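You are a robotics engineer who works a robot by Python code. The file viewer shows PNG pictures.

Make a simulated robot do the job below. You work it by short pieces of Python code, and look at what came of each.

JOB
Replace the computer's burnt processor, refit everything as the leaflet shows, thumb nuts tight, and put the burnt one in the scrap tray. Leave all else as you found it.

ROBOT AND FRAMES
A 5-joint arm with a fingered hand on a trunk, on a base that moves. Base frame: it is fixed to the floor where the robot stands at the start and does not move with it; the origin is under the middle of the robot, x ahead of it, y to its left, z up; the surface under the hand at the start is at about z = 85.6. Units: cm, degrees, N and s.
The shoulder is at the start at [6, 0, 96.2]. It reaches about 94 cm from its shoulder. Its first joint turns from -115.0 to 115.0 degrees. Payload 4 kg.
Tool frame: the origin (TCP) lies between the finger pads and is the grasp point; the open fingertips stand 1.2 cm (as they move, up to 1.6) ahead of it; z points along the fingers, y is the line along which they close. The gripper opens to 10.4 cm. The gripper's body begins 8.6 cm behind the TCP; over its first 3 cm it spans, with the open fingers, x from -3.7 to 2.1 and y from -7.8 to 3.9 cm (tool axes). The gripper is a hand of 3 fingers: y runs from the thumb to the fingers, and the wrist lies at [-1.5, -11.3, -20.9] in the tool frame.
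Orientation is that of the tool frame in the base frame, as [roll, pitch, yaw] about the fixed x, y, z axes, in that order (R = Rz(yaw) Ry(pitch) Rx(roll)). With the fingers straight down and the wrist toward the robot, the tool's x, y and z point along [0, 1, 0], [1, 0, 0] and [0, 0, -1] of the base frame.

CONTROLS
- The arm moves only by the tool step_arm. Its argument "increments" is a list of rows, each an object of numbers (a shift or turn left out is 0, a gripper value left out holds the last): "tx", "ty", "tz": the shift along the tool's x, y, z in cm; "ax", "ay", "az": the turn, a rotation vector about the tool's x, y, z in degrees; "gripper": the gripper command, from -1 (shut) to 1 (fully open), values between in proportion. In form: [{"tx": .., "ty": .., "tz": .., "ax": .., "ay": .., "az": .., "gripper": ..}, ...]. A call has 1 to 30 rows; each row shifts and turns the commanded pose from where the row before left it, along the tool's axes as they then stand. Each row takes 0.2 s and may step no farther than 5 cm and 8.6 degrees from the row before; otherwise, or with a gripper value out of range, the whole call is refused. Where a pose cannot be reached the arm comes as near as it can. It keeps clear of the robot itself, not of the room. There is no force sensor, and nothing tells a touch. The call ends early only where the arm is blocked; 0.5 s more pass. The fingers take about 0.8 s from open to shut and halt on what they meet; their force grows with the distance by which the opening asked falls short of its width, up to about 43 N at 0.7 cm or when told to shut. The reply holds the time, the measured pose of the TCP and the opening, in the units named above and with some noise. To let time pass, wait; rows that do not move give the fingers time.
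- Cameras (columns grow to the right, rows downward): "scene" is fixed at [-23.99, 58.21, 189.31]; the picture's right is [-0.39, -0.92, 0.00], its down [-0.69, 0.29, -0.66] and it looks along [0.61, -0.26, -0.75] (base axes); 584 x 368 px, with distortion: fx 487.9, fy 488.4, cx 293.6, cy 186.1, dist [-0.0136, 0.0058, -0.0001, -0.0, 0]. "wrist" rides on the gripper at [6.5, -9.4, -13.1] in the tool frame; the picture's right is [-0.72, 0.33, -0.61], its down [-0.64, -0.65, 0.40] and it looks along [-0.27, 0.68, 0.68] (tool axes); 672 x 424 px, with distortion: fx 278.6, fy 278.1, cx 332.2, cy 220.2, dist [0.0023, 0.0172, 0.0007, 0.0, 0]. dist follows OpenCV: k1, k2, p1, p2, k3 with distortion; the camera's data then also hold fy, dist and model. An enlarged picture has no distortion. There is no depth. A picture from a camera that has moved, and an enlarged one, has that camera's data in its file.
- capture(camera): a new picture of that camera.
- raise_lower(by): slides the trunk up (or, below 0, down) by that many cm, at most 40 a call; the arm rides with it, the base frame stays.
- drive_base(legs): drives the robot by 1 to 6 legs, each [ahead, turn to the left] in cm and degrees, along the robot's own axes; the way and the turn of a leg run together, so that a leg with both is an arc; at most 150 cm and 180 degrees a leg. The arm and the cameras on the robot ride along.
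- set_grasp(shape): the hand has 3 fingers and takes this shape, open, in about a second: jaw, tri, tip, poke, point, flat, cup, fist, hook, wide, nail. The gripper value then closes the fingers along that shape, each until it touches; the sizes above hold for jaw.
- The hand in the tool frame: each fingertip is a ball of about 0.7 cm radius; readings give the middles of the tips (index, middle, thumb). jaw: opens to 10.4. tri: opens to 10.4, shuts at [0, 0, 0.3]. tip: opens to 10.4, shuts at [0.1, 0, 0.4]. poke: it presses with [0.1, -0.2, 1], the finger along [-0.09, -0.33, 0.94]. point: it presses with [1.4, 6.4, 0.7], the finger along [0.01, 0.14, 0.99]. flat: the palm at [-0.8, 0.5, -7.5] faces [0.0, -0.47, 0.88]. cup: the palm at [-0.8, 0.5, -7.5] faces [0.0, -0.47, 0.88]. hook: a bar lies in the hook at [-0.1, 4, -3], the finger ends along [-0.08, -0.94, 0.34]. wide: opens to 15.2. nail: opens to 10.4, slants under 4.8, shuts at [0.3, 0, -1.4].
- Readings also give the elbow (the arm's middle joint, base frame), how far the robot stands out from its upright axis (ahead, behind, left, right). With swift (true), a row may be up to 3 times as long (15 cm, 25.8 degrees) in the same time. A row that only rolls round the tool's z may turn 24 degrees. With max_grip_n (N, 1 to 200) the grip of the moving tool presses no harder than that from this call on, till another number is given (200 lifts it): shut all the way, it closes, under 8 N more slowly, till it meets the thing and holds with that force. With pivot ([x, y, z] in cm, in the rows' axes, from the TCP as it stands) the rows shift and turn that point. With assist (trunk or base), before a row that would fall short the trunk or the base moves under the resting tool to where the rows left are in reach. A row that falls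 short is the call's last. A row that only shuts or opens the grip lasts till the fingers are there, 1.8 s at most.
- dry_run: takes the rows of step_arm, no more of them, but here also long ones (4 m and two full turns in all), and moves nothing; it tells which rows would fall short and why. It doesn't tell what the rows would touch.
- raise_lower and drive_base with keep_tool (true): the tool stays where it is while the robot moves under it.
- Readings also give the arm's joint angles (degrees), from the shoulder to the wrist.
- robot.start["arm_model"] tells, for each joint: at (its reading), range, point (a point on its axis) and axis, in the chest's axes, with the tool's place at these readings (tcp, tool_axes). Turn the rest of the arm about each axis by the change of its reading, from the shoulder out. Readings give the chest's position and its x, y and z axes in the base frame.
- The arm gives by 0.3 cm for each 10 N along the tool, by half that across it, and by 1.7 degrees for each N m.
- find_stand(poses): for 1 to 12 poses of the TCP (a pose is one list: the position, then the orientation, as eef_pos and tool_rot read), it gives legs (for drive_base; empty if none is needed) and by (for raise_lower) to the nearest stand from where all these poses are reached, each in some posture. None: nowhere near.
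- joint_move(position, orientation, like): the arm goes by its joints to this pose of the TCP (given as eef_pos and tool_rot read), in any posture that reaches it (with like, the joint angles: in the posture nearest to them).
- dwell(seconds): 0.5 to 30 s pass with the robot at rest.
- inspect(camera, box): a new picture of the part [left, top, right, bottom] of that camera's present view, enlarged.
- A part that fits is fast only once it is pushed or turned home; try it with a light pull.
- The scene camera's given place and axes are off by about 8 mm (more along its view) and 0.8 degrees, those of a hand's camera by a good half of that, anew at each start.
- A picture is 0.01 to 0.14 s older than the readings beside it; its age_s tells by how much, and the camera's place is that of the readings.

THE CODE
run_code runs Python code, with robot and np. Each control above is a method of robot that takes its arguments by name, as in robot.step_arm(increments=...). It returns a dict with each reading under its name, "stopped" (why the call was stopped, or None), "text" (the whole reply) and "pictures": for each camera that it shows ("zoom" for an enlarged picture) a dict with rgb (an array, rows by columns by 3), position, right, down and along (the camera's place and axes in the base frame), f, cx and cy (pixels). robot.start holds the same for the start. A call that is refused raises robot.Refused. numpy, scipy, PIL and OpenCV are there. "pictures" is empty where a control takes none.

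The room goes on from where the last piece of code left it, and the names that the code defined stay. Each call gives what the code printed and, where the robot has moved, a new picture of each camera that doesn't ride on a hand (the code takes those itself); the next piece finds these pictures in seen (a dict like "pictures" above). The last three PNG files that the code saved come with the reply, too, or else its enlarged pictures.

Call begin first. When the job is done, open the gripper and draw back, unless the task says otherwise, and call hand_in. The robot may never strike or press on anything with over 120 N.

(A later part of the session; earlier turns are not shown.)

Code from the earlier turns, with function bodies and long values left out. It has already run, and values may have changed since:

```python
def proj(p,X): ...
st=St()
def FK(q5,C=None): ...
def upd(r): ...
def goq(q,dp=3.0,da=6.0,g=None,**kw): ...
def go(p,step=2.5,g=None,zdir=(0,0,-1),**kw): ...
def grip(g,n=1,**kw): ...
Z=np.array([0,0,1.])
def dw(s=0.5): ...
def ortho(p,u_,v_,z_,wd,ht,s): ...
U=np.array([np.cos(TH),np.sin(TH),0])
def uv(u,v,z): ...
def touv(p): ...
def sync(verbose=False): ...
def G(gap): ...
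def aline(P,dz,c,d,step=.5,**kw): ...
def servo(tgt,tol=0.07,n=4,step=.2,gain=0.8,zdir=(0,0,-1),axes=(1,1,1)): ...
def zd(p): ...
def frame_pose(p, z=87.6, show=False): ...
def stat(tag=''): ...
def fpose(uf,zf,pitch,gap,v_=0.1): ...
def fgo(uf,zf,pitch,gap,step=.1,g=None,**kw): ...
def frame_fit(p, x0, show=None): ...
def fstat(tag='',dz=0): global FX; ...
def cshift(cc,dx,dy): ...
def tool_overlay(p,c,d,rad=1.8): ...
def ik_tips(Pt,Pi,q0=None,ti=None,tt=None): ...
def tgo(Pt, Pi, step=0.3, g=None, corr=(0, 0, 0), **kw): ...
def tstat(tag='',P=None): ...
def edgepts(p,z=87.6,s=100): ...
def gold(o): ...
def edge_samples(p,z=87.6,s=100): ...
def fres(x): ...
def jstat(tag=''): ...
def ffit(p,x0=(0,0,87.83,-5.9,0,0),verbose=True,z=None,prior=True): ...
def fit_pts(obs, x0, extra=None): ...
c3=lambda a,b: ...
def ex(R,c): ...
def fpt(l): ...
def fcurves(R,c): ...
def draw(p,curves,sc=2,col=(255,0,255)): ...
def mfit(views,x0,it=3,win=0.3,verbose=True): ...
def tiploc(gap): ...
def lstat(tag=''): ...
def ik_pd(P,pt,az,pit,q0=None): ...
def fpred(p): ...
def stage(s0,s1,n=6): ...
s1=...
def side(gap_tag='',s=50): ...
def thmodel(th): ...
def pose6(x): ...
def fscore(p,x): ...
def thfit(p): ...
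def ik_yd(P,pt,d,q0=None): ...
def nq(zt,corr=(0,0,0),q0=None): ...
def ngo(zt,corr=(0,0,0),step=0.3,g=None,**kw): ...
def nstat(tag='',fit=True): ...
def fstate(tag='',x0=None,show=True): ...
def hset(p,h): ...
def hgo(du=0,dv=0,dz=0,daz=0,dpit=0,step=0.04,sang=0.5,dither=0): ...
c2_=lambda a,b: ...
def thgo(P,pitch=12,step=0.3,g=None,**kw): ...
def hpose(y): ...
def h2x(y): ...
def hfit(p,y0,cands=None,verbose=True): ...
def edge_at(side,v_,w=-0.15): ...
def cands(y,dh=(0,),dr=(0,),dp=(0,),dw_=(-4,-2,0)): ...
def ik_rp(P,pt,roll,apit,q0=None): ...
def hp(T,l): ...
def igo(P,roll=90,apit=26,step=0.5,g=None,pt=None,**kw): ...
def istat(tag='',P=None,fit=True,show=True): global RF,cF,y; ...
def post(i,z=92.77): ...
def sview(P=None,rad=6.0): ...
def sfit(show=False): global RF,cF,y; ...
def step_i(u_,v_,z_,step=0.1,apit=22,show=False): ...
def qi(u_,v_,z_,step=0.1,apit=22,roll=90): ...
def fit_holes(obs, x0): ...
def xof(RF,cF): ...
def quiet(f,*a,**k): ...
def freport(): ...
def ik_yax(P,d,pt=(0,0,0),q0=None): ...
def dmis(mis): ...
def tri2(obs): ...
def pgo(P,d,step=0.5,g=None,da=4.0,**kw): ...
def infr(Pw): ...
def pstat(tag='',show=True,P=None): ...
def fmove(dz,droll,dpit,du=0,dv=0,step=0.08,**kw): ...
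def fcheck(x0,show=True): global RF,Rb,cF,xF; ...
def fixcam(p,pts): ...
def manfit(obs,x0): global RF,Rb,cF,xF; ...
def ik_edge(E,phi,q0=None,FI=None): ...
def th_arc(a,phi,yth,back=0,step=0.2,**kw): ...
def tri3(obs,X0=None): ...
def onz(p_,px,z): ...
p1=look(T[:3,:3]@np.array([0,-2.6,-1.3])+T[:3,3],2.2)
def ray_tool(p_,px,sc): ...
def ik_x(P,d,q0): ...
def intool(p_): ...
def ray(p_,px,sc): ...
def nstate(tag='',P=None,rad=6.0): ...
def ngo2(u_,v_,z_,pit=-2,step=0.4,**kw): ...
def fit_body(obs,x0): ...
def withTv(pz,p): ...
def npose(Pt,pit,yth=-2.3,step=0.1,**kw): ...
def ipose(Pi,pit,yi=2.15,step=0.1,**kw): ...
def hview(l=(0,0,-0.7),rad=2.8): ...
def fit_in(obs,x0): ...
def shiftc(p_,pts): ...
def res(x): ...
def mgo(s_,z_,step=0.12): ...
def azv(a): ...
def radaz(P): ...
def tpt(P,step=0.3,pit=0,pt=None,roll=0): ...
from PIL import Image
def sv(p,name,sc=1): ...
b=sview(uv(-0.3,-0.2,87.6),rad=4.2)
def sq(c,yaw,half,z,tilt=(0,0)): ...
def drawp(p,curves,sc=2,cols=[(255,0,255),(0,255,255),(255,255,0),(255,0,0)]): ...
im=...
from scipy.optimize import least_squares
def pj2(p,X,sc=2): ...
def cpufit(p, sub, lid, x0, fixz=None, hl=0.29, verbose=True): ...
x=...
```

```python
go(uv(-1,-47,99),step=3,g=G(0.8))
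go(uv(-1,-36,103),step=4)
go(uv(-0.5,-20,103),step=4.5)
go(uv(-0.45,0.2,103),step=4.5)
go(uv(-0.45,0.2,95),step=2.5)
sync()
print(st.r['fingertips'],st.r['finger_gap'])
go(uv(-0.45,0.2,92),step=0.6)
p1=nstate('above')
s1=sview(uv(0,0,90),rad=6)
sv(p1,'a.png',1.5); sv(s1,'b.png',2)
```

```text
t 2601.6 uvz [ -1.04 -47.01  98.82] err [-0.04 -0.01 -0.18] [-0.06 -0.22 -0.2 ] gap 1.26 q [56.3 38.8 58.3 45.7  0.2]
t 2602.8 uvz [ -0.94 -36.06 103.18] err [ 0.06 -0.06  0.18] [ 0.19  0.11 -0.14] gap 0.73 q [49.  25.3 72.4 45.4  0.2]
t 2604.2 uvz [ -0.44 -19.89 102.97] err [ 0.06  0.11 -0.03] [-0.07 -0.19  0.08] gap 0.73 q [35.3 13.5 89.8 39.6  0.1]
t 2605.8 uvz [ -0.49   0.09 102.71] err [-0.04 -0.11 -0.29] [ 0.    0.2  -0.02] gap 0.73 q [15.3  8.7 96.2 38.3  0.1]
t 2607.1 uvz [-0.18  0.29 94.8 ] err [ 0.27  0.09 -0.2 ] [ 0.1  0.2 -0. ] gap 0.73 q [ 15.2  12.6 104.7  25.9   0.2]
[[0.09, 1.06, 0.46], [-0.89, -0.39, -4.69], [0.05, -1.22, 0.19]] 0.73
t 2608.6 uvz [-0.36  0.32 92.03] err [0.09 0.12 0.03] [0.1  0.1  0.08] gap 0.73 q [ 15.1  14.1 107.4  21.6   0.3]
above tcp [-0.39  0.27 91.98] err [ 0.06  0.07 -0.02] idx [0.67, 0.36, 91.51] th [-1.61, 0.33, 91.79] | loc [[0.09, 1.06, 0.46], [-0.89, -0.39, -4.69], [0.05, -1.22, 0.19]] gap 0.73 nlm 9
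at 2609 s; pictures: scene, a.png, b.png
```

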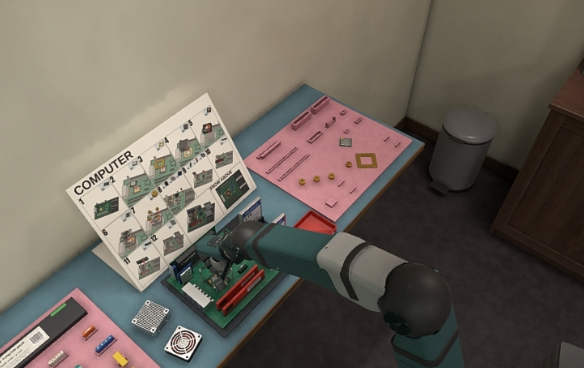

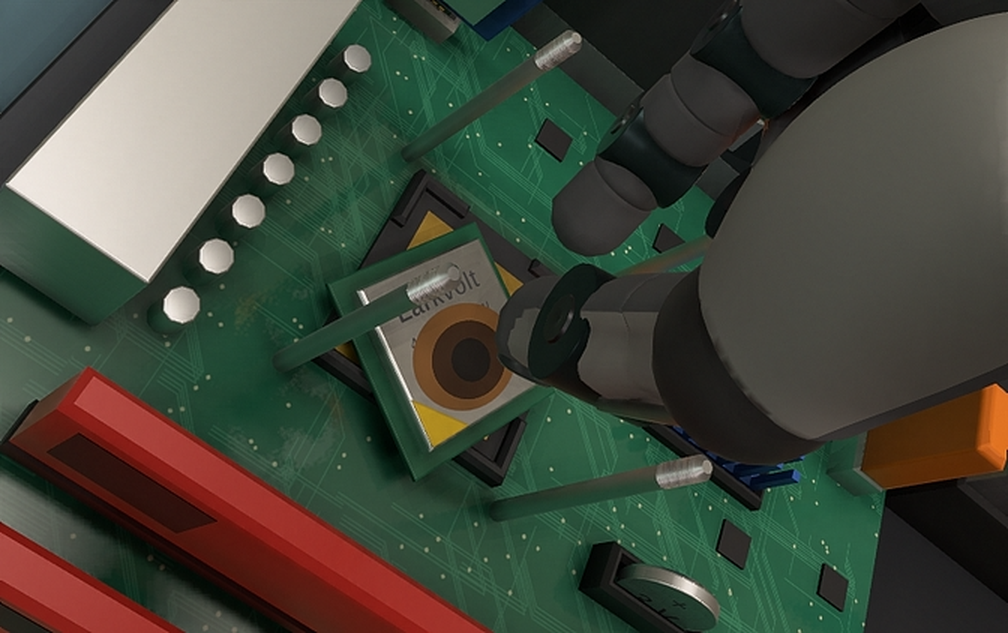

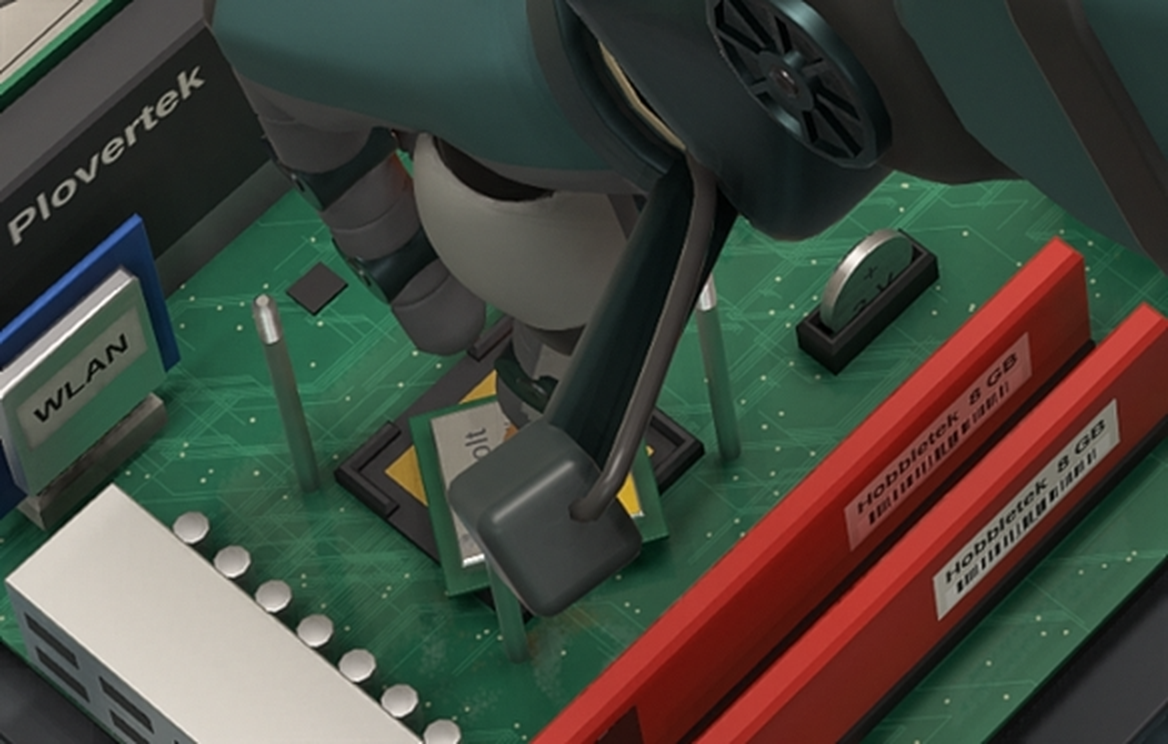

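```python
r_=ik_yax(uv(-0.45,0.2,90),azv(1.5),pt=(0.05,-0.08,0.35)); print(r_)
print(azv(0),U,radaz(uv(0,0,88)) if False else '', radaz((0,0)))
q_=r_[0] if isinstance(r_,tuple) else r_
T_=FK(q_); print(T_)
print(touv(hp(T_,(0.05,-0.08,0.35))))
import dis
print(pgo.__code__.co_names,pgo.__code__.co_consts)
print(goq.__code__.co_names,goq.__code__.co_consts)
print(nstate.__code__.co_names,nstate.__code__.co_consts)
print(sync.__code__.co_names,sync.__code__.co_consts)
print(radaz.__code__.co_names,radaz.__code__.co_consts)
```

```text
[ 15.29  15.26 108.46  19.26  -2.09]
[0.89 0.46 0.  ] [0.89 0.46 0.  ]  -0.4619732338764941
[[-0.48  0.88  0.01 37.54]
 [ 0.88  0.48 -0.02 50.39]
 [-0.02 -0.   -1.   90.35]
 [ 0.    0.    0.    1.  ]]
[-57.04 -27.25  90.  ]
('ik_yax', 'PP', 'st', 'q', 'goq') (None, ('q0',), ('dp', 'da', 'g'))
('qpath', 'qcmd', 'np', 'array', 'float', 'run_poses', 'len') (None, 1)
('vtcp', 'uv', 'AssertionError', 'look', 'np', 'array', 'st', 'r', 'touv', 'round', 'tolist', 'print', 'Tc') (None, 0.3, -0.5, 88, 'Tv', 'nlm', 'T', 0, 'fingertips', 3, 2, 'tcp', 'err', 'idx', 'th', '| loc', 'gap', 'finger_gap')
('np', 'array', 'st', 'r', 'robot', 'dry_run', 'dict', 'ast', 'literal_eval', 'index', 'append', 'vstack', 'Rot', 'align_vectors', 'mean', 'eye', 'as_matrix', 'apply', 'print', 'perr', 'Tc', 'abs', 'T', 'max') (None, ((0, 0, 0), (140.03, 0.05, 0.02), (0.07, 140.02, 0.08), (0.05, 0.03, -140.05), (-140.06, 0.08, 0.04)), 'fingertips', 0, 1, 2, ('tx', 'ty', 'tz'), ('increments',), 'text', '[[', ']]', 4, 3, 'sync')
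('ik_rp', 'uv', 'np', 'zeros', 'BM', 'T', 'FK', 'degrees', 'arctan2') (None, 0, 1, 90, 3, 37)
at 2609 s; pictures: none, as the robot has not moved
```

```python
MID=(0.05,-0.08,0.35)
def two(P,az,pit=0,step=0.3,da=3.0,pt=MID,g=None,**kw):
    d=azv(az)*np.cos(np.radians(pit))+Z*np.sin(np.radians(pit))
    q=ik_yax(uv(*P),d,pt=pt,q0=st.q)
    return goq(q,dp=step,da=da,g=g,**kw)
sync()
two((-0.45,0.15,89.2),-0.5,pit=1,step=0.5)
p0=nstate('pre')
two((-0.45,0.15,88.5),-0.5,pit=1,step=0.15)
p1=nstate('touch')
two((0.15,0.1,88.48),-0.5,pit=1,step=0.12)
p2=nstate('dragged')
def crop(p,box,sc=2):
    im=Image.fromarray(p['rgb']).crop(box); return np.array(im.resize((int(im.width*sc),int(im.height*sc)),Image.LANCZOS))
def row(ims,name):
    h=max(i.shape[0] for i in ims); out=np.zeros((h,sum(i.shape[1] for i in ims),3),np.uint8); x=0
    for i in ims: out[:i.shape[0],x:x+i.shape[1]]=i; x+=i.shape[1]
    Image.fromarray(out).save(name)
row([crop(p,(230,60,500,330),2) for p in (p0,p1,p2)],'a.png')
```

```text
t 2610.1 uvz [-0.39  0.1  89.37] err [-0.02  0.01 -0.18] [ 0.1  -0.    0.13] gap 0.73 q [ 15.3  15.4 110.5  16.1   0.3]
pre tcp [-0.47  0.1  89.5 ] err [-0.09 -0.   -0.05] idx [0.6, 0.18, 89.06] th [-1.68, 0.15, 89.29] | loc [[0.09, 1.06, 0.46], [-0.89, -0.39, -4.69], [0.05, -1.22, 0.19]] gap 0.73 nlm 9
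t 2611.6 uvz [-0.6   0.13 89.1 ] err [-0.22  0.03  0.25] [ 0.1  -0.1   0.13] gap 0.8 q [ 15.3  15.8 110.8  15.4   0.3]
touch tcp [-0.56  0.13 89.11] err [-0.18  0.03  0.26] idx [0.51, 0.22, 88.67] th [-1.64, 0.12, 88.77] | loc [[0.09, 1.06, 0.46], [-0.89, -0.39, -4.69], [-0.02, -1.09, 0.32]] gap 0.8 nlm 9
t 2613.2 uvz [ 0.15  0.18 89.04] err [-0.08  0.13  0.21] [ 0.23 -0.1  -0.07] gap 0.86 q [ 15.3  16.8 109.4  15.9   0.3]
dragged tcp [ 0.1   0.1  89.06] err [-0.13  0.05  0.23] idx [1.17, 0.18, 88.62] th [-1.06, 0.17, 88.71] | loc [[0.09, 1.06, 0.46], [-0.89, -0.39, -4.69], [0.06, -1.16, 0.33]] gap 0.86 nlm 9
at 2613 s; pictures: scene, a.png
```

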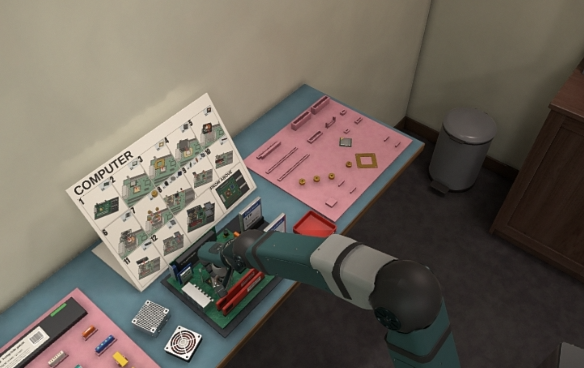

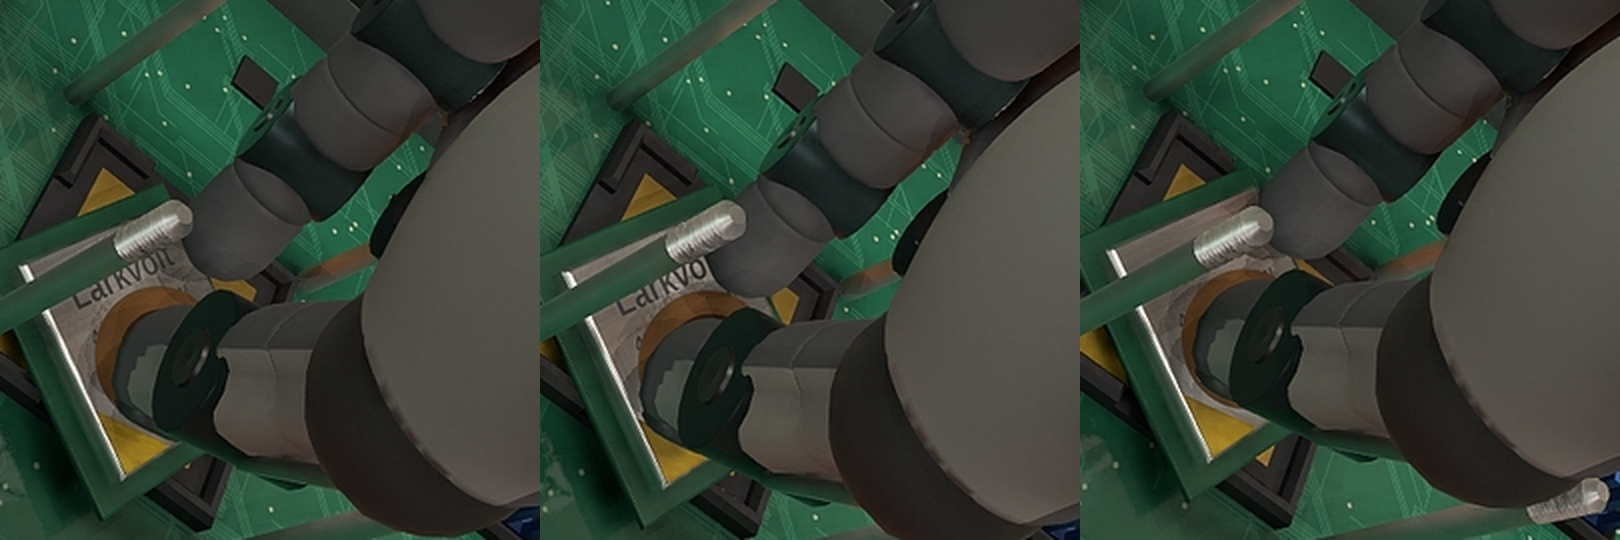

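```python
two((0.15,0.1,88.58),-0.5,pit=0.5,step=0.12)
two((0.15,0.0,88.58),9.5,pit=0.5,step=0.12,da=2.0)
p1=nstate('turned')
two((0.15,0.0,89.2),9.5,pit=0.5,step=0.2)
two((0.15,0.1,89.3),-2.5,pit=0.5,step=0.3,da=4)
p2=nstate('back')
row([crop(p,(200,40,520,360),2) for p in (p1,p2)],'a.png')
```

```text
t 2613.7 uvz [ 0.17  0.14 89.02] err [-0.06  0.1   0.09] [0.24 0.3  0.03] gap 0.85 q [ 15.4  17.  108.8  17.    0.3]
t 2615.4 uvz [ 0.22  0.04 88.94] err [-0.    0.03  0.01] [ 0.22 -0.16 -0.18] gap 0.84 q [ 14.7  17.1 108.7  16.1 -11.2]
turned tcp [ 0.26  0.01 89.09] err [0.04 0.01 0.16] idx [1.31, 0.22, 88.63] th [-0.87, -0.18, 88.78] | loc [[0.09, 1.06, 0.46], [-0.89, -0.39, -4.69], [0.03, -1.15, 0.3]] gap 0.84 nlm 7
t 2616.5 uvz [ 0.22 -0.05 89.45] err [-0.01 -0.06 -0.1 ] [ 0.23 -0.16 -0.18] gap 0.8 q [ 14.7  16.5 108.6  16.7 -11.2]
t 2617.7 uvz [ 0.15  0.06 89.58] err [-0.08  0.03 -0.07] [ 0.23 -0.01 -0.08] gap 0.8 q [ 15.5  16.5 108.7  17.3   2.8]
back tcp [ 0.21  0.07 89.58] err [-0.01  0.03 -0.07] idx [1.28, 0.12, 89.13] th [-0.93, 0.16, 89.27] | loc [[0.09, 1.06, 0.46], [-0.89, -0.39, -4.69], [0.03, -1.15, 0.3]] gap 0.8 nlm 10
at 2618 s; pictures: scene, a.png
```

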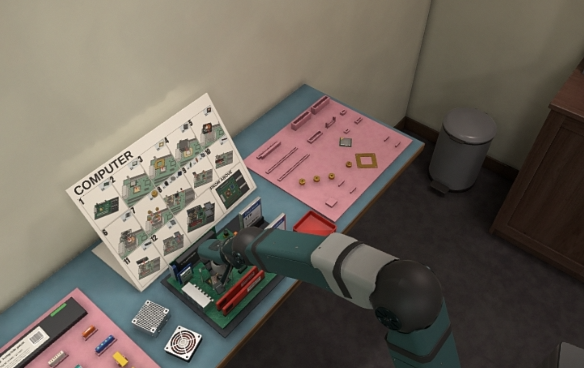

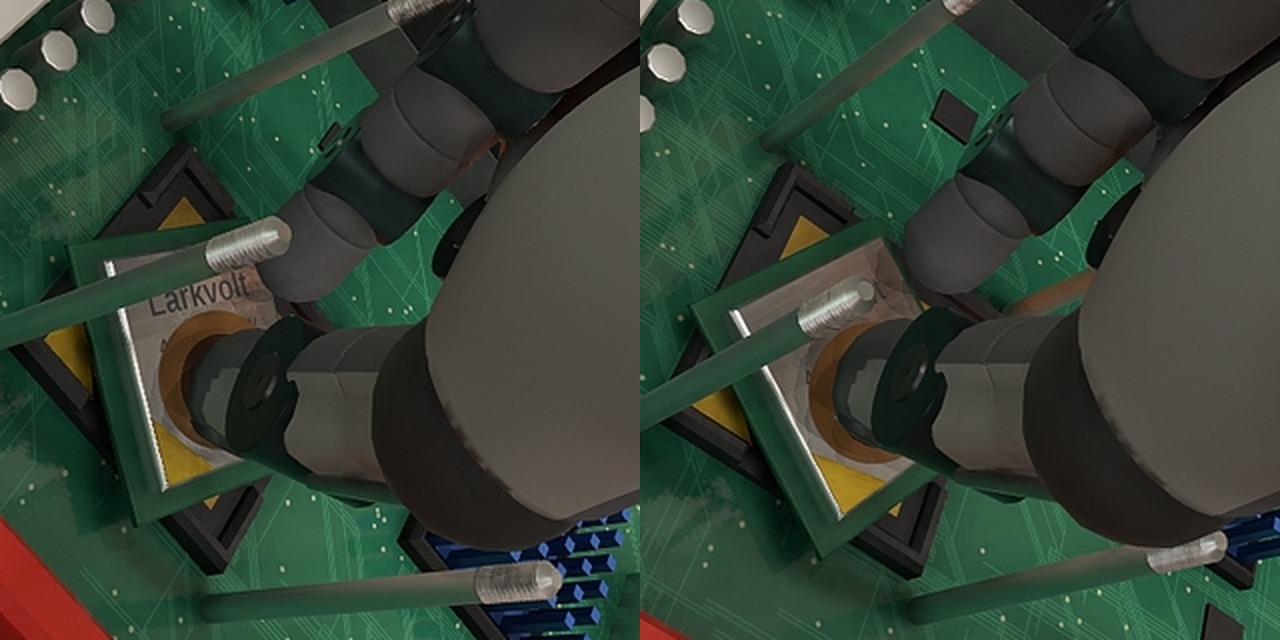

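```python
print(p2.keys())
def orth(p,c=(0,0),z=87.6,wd=7,s=90,grid=True):
    import cv2
    im=np.ascontiguousarray(ortho(p,c[0],c[1],z,wd,wd,s))
    if grid:
        n=im.shape[0]
        for k in np.arange(-int(wd/2),int(wd/2)+1):
            x=int(round(n/2+k*s))
            for kk in np.arange(-int(wd/2),int(wd/2)+1):
                y=int(round(n/2+kk*s)); cv2.drawMarker(im,(x,y),(255,0,255),cv2.MARKER_CROSS,8,1)
    return im
row([orth(p1),orth(p2)],'a.png')
```

```text
dict_keys(['position', 'right', 'down', 'along', 'f', 'cx', 'cy', 'age_s', 'rgb', 'T', 'fixed', 'Tv', 'nlm'])
at 2618 s; pictures: a.png
```

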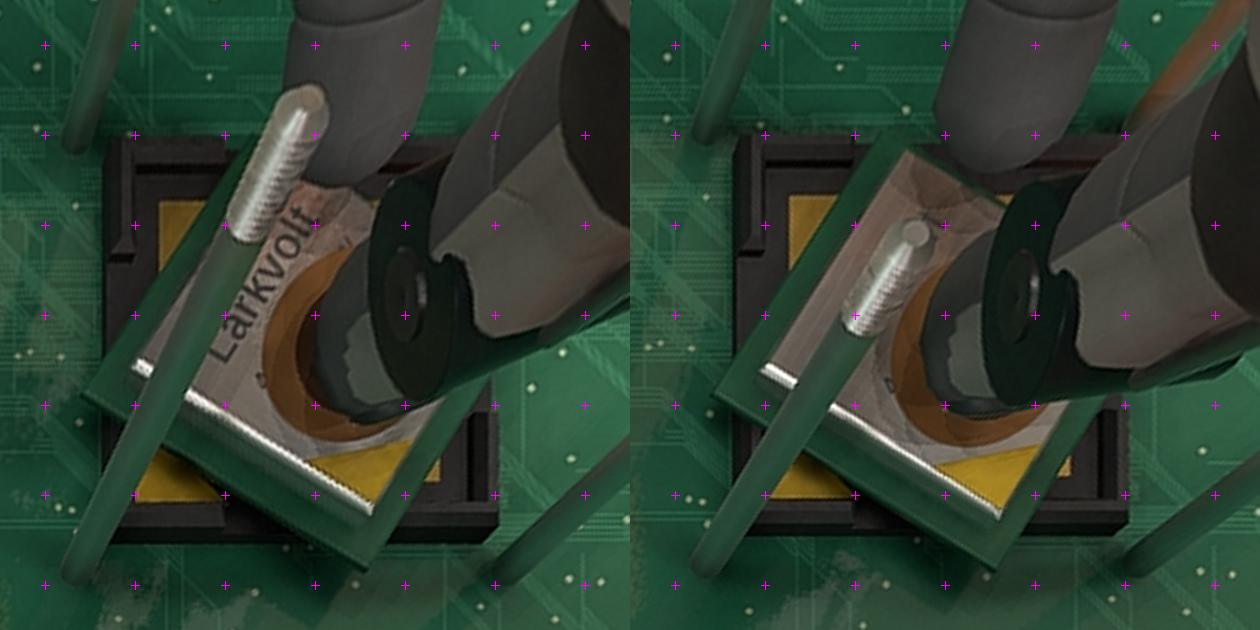

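```python
TH=(0.04,-1.13,0.31)
sync()
two((-1.55,0.05,89.2),-0.5,pit=6,step=0.3,pt=TH)
two((-1.55,0.05,88.55),-0.5,pit=6,step=0.15,pt=TH)
p1=nstate('touch')
two((-1.17,0.05,88.55),-0.5,pit=6,step=0.1,pt=TH)
p2=nstate('drag')
two((-1.17,0.05,89.2),-0.5,pit=6,step=0.2,pt=TH)
p3=nstate('up')
row([orth(p,s=75) for p in (p1,p2,p3)],'a.png')
```

```text
t 2618.8 uvz [-0.4   0.01 89.63] err [0.06 0.01 0.  ] [ 0.28 -0.   -0.07] gap 0.8 q [ 15.3  13.9 114.6   8.7   0.5]
t 2620.0 uvz [-0.64  0.   89.29] err [-0.18  0.    0.31] [ 0.28  0.2  -0.07] gap 0.81 q [ 15.4  14.2 114.8   8.2   0.4]
touch tcp [-0.52 -0.01 89.16] err [-0.06 -0.01  0.19] idx [0.58, 0.07, 88.82] th [-1.64, 0.03, 88.75] | loc [[0.09, 1.06, 0.46], [-0.89, -0.39, -4.69], [0.03, -1.15, 0.3]] gap 0.81 nlm 9
t 2621.3 uvz [-0.15 -0.04 89.04] err [-0.07 -0.04  0.06] [ 0.22  0.4  -0.08] gap 0.64 q [ 15.3  14.8 114.3   8.2   0.5]
drag tcp [-0.21  0.11 88.96] err [-0.13  0.11 -0.02] idx [0.89, 0.19, 88.61] th [-1.32, 0.16, 88.54] | loc [[0.09, 1.06, 0.46], [-0.89, -0.39, -4.69], [0.03, -1.15, 0.3]] gap 0.64 nlm 8
t 2622.4 uvz [-0.17  0.08 89.59] err [-0.09  0.08 -0.04] [ 0.21  0.3  -0.08] gap 0.64 q [ 15.4  14.2 114.1   8.9   0.4]
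up tcp [-0.23  0.03 89.56] err [-0.16  0.03 -0.07] idx [0.87, 0.11, 89.21] th [-1.26, -0.02, 89.17] | loc [[0.09, 1.06, 0.46], [-0.89, -0.39, -4.69], [-0.06, -1.06, 0.28]] gap 0.64 nlm 9
at 2622 s; pictures: scene, a.png
```

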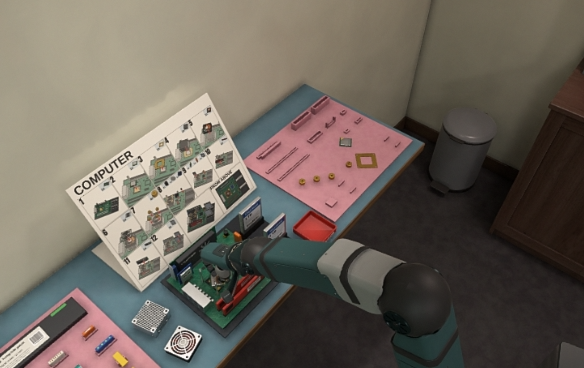

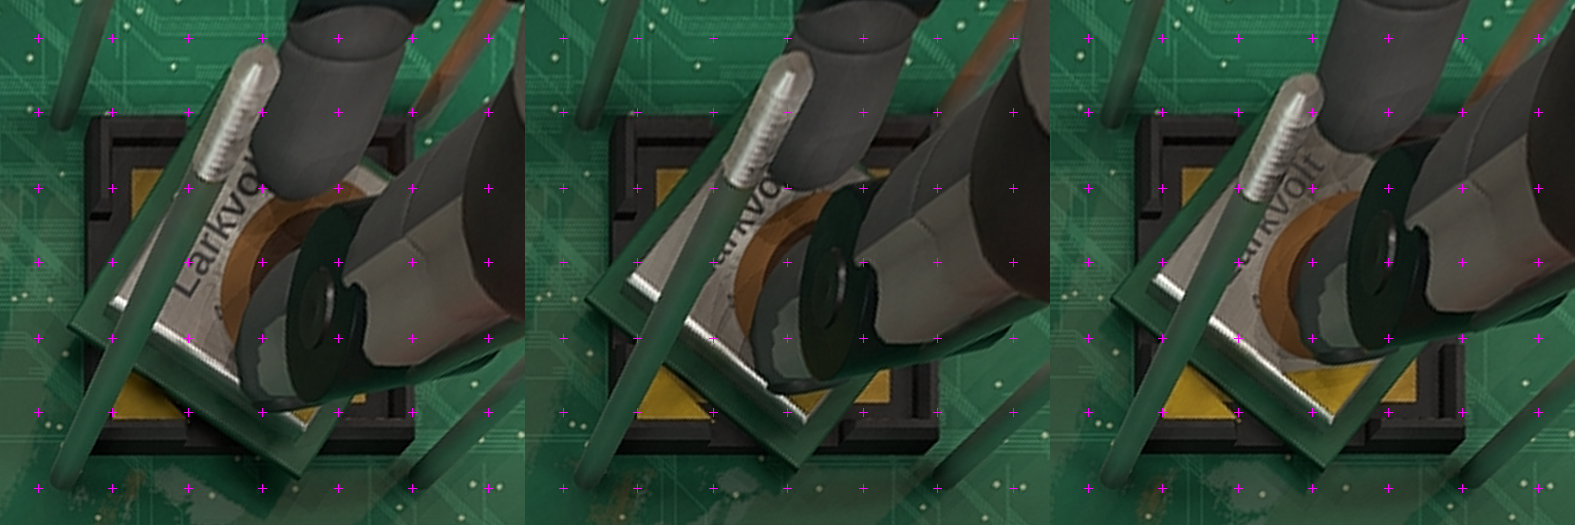

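```python
two((0.2,0.1,91.5),-0.5,pit=0,step=0.6)
two((1.0,0.1,94.5),-0.5,pit=0,step=1.0)
p1=nstate('up')
pz=robot.inspect(camera='wrist',box=[int(v) for v in (lambda c:(c[0]-75,c[1]-47,c[0]+75,c[1]+47))(np.array(proj(p1,uv(0,0,87.6))).ravel())])['pictures']['zoom']
pz=withTv(pz,p1)
sv(pz,'a.png',2)
go(uv(0,-6,100),step=2.5)
b=sview(uv(0,0,87.6),rad=4.2)
sv(b,'b.png',2)
```

```text
t 2623.6 uvz [ 0.19  0.08 91.6 ] err [-0.09  0.03 -0.25] [-0.03 -0.4   0.13] gap 0.73 q [ 15.4  15.  106.8  20.9   0.3]
t 2624.8 uvz [ 1.05 -0.03 94.92] err [-0.03 -0.08  0.07] [-0.02 -0.4   0.13] gap 0.73 q [ 15.4  14.2 102.4  26.    0.3]
up tcp [ 1.05  0.05 94.81] err [-0.03  0.   -0.04] idx [2.11, 0.13, 94.36] th [-0.17, -0.01, 94.49] | loc [[0.09, 1.06, 0.46], [-0.89, -0.39, -4.69], [-0.07, -1.22, 0.31]] gap 0.73 nlm 12
t 2626.2 uvz [  0.22  -5.93 100.12] err [0.22 0.07 0.12] [-0.01 -0.1   0.17] gap 0.73 q [21.6 10.5 98.4 33.9  0. ]
at 2626 s; pictures: scene, a.png, b.png
```

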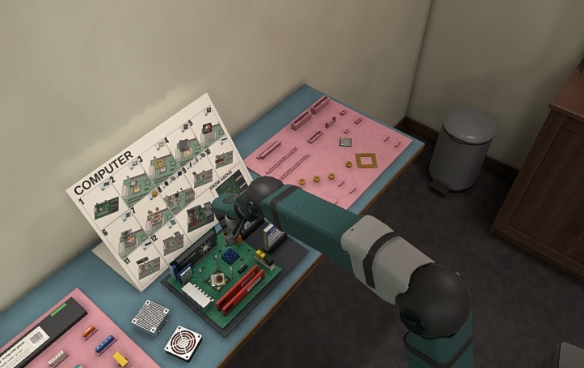

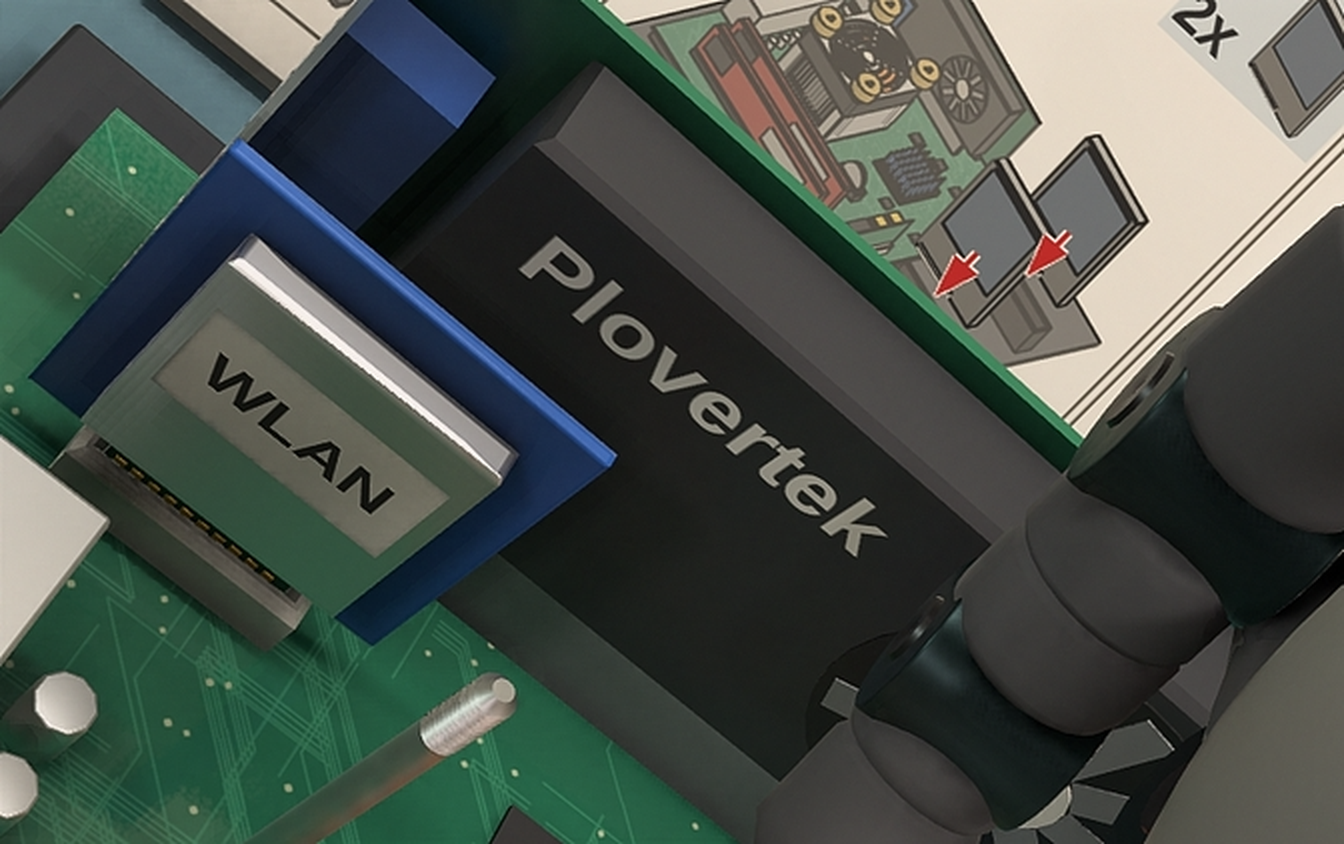

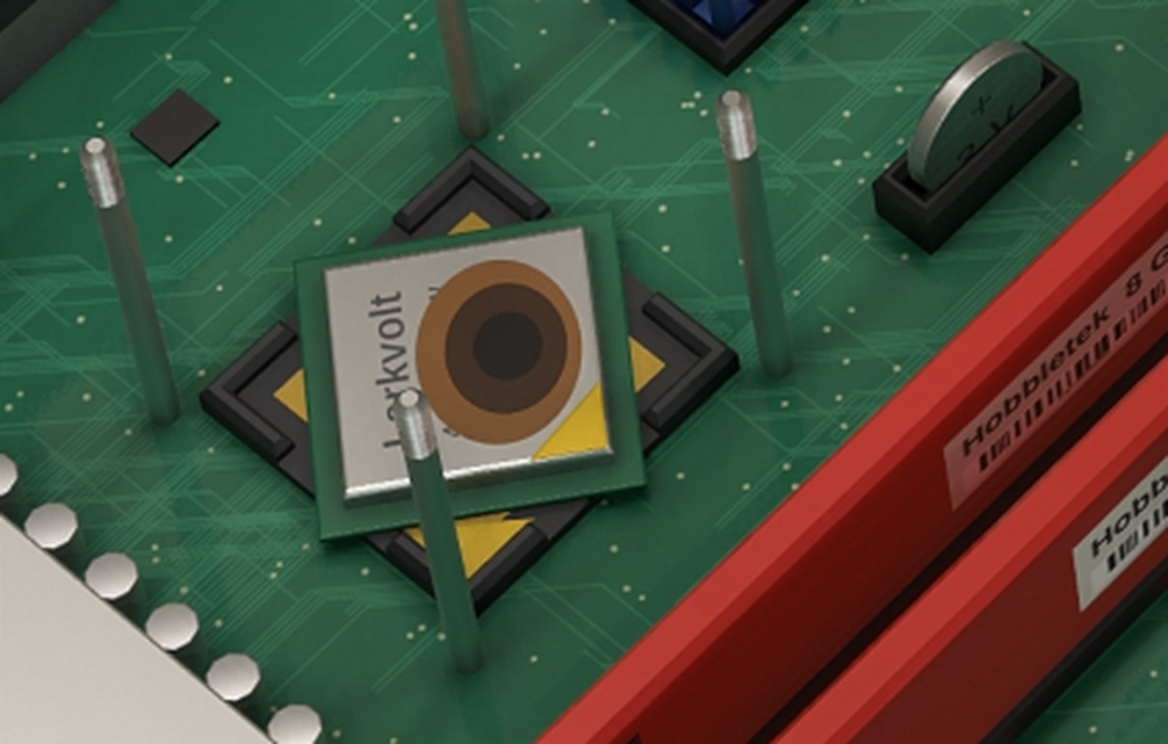

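```python
x=cpufit(b,{0:(295,261),1:(321,537),2:(645,484),3:(611,213)},{0:(325,268),1:(346,487),2:(611,447),3:(582,227)},[0,0,-40,87.4,0,0],fixz=(87.37,0.05))
print([np.round(touv(P),2) for P in sq(x[:2],x[2],1.865,x[3],x[4:6])[:4]])
sv(orth(p1,z=87.37,s=130),'a.png'); sv(orth(b,z=87.37,s=130),'b.png')
```

```text
[ -0.02  -0.01 -38.77  87.41   0.01   0.02] [-0.9 -1.7  0.6 -1.6  0.8  0.   0.7 -2.7  2.4  1.5  3.7  0.8 -4.9  0.4 -2.4  3.5  0.8  0.   0.1]
[array([ 2.6 ,  0.28, 87.43]), array([-0.3 ,  2.61, 87.46]), array([-2.64, -0.3 , 87.38]), array([ 0.27, -2.63, 87.36])]
at 2626 s; pictures: a.png, b.png
```

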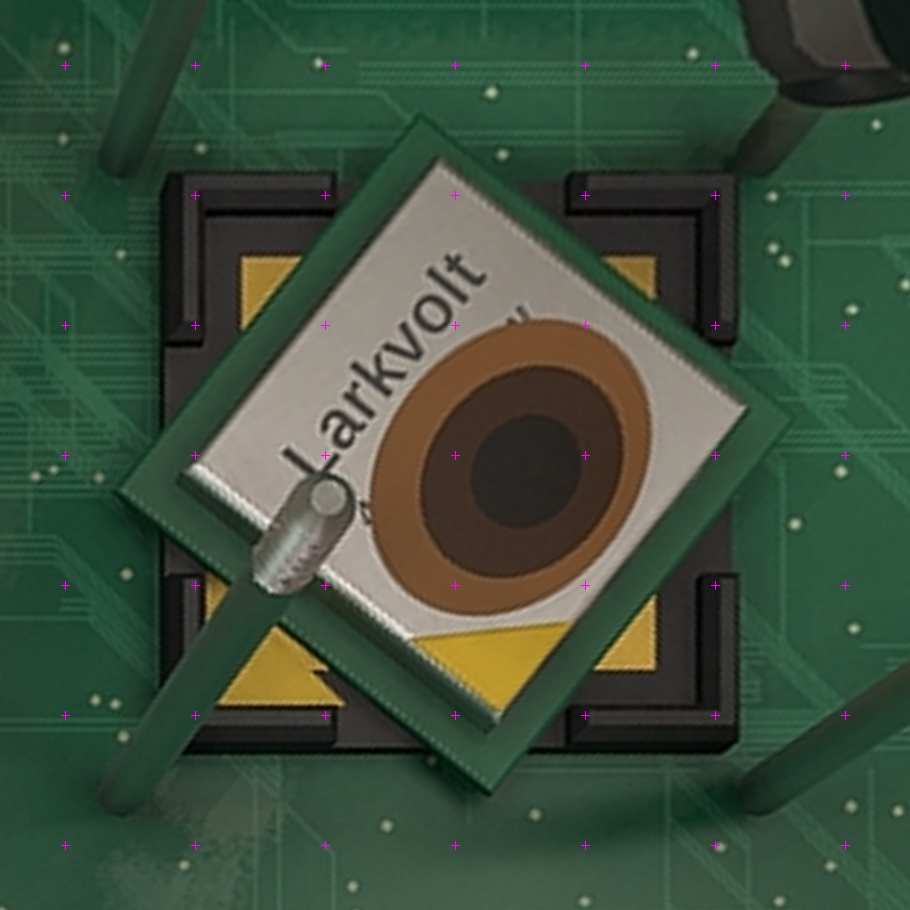

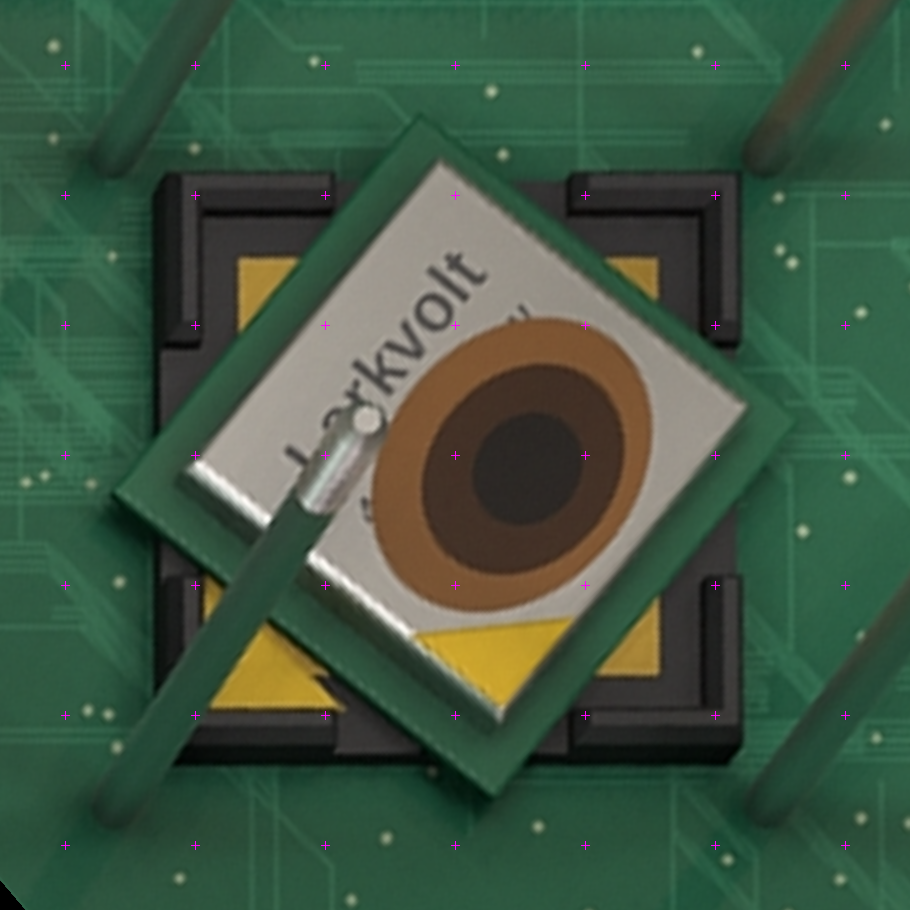

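```python
ims=[];WP={}
for gp in (6.0,4.8):
    grip(G(gp),2); dw(0.5)
    w=robot.capture(camera='wrist'); pw=w['pictures']['wrist']; upd(w) if False else None
    WP[gp]=(pw,np.array(st.r['fingertips']),st.T.copy())
    print(gp,st.r['fingertips'],st.r['finger_gap'])
sv(WP[6.0][0],'a.png',2); sv(WP[4.8][0],'b.png',2)
s_=sview(hp(st.T,(0,0,-3)) if False else st.T[:3,3]+np.array([0,0,3]),rad=9); sv(s_,'c.png',2)
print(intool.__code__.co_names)
```

```text
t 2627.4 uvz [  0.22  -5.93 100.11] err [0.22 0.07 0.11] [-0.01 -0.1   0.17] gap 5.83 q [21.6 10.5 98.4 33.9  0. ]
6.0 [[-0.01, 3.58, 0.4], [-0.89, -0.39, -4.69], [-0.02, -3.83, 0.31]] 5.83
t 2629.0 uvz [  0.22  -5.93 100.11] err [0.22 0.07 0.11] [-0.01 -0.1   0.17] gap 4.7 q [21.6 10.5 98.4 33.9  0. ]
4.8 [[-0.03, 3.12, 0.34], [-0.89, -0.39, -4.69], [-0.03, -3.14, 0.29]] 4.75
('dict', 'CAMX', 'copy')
at 2630 s; pictures: scene, a.png, b.png, c.png
```

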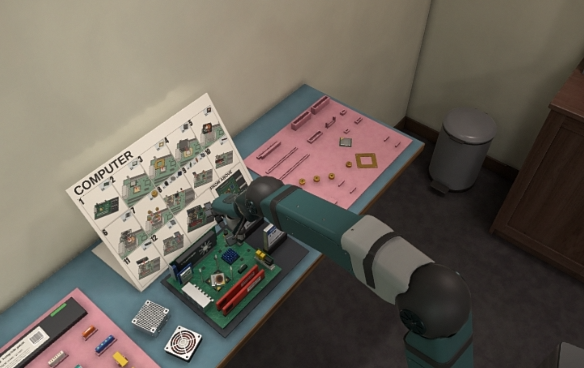

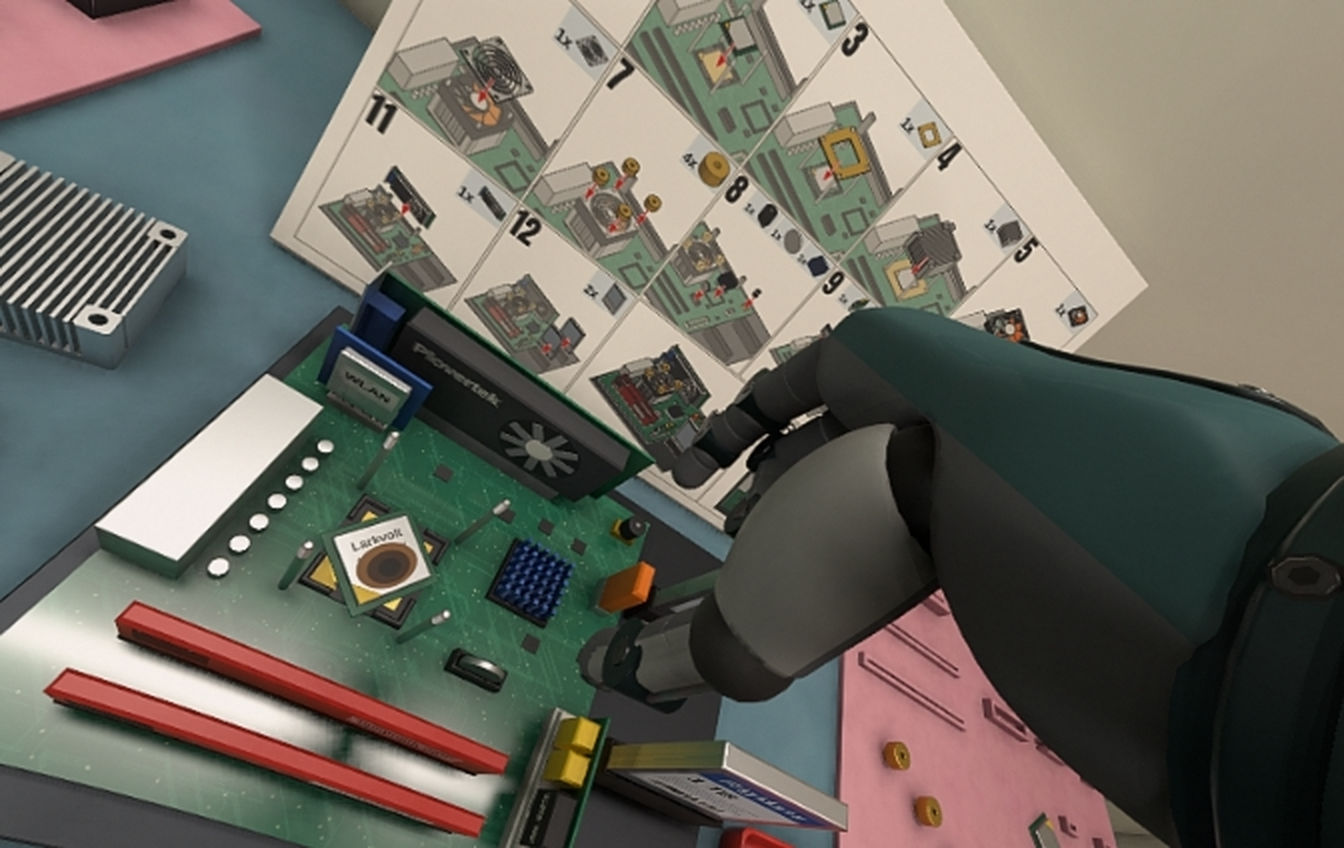

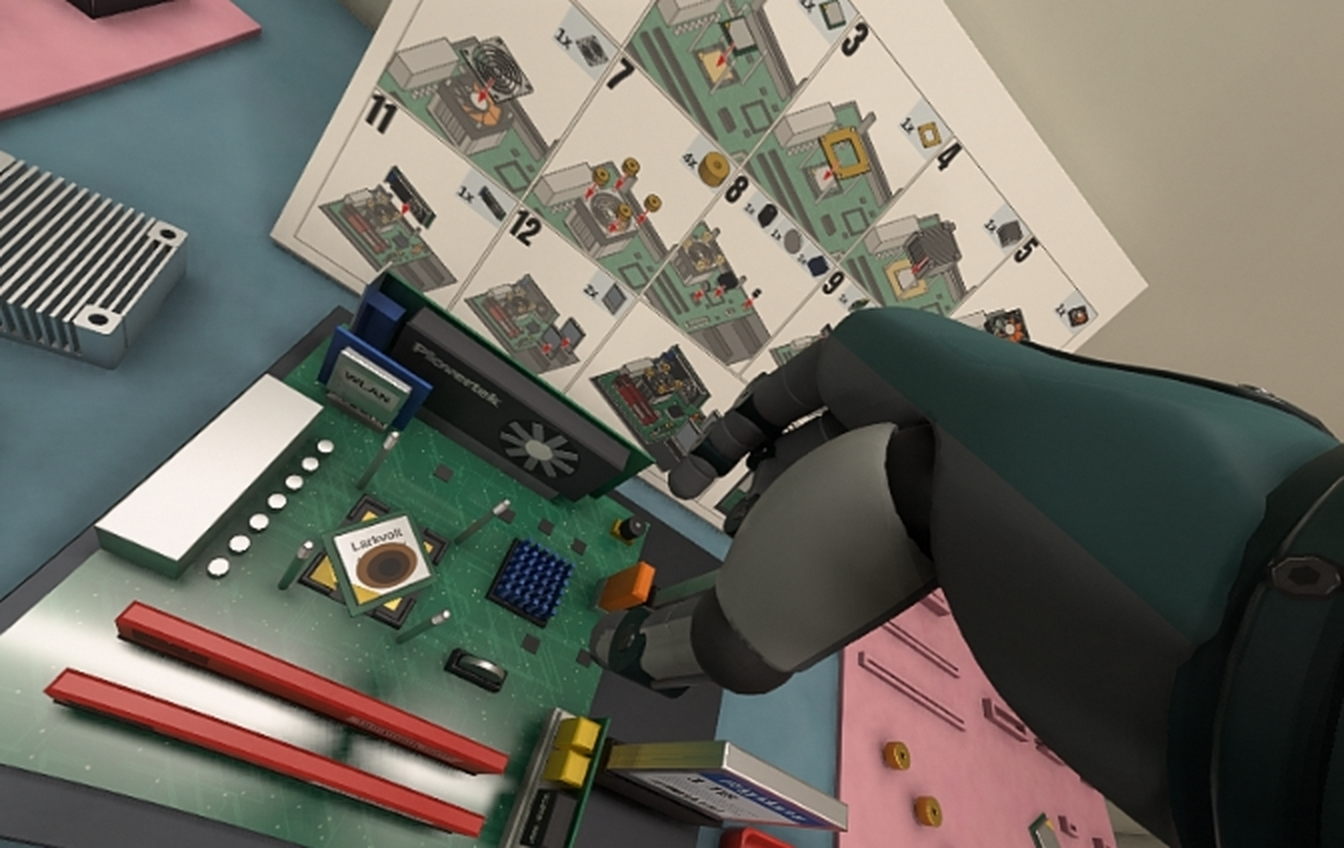

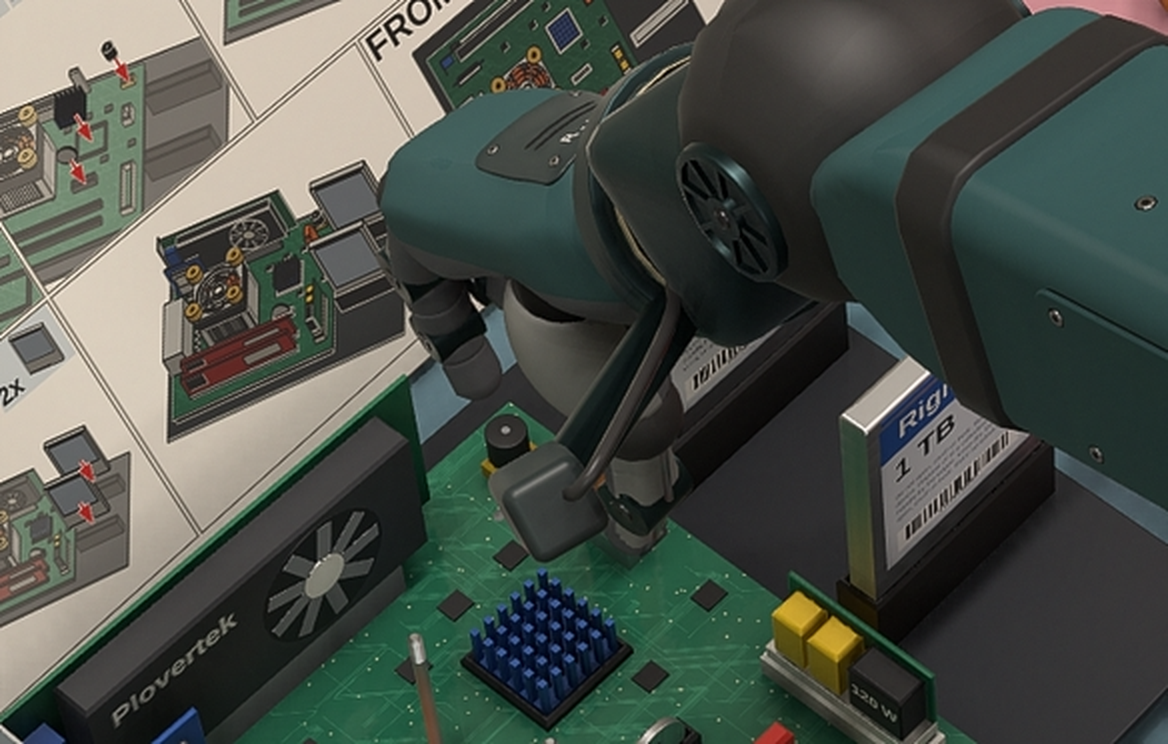

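```python
grip(G(6.1),2); dw(0.5); sync()
zi=robot.inspect(camera='wrist',box=[320,160,446,240])['pictures']['zoom']
zt=robot.inspect(camera='wrist',box=[270,290,396,370])['pictures']['zoom']
s_=sview(st.T[:3,3]+np.array([0,0,2]),rad=6.5)
sv(zi,'a.png',2); sv(zt,'b.png',2); sv(s_,'c.png',2)
print(st.r['fingertips'])
```

```text
t 2630.5 uvz [  0.22  -5.93 100.11] err [0.22 0.07 0.11] [-0.01 -0.1   0.17] gap 5.91 q [21.6 10.5 98.4 33.9  0. ]
[[0.02, 3.82, 0.4], [-0.89, -0.39, -4.69], [-0.05, -3.82, 0.37]]
at 2631 s; pictures: scene, a.png, b.png, c.png
```

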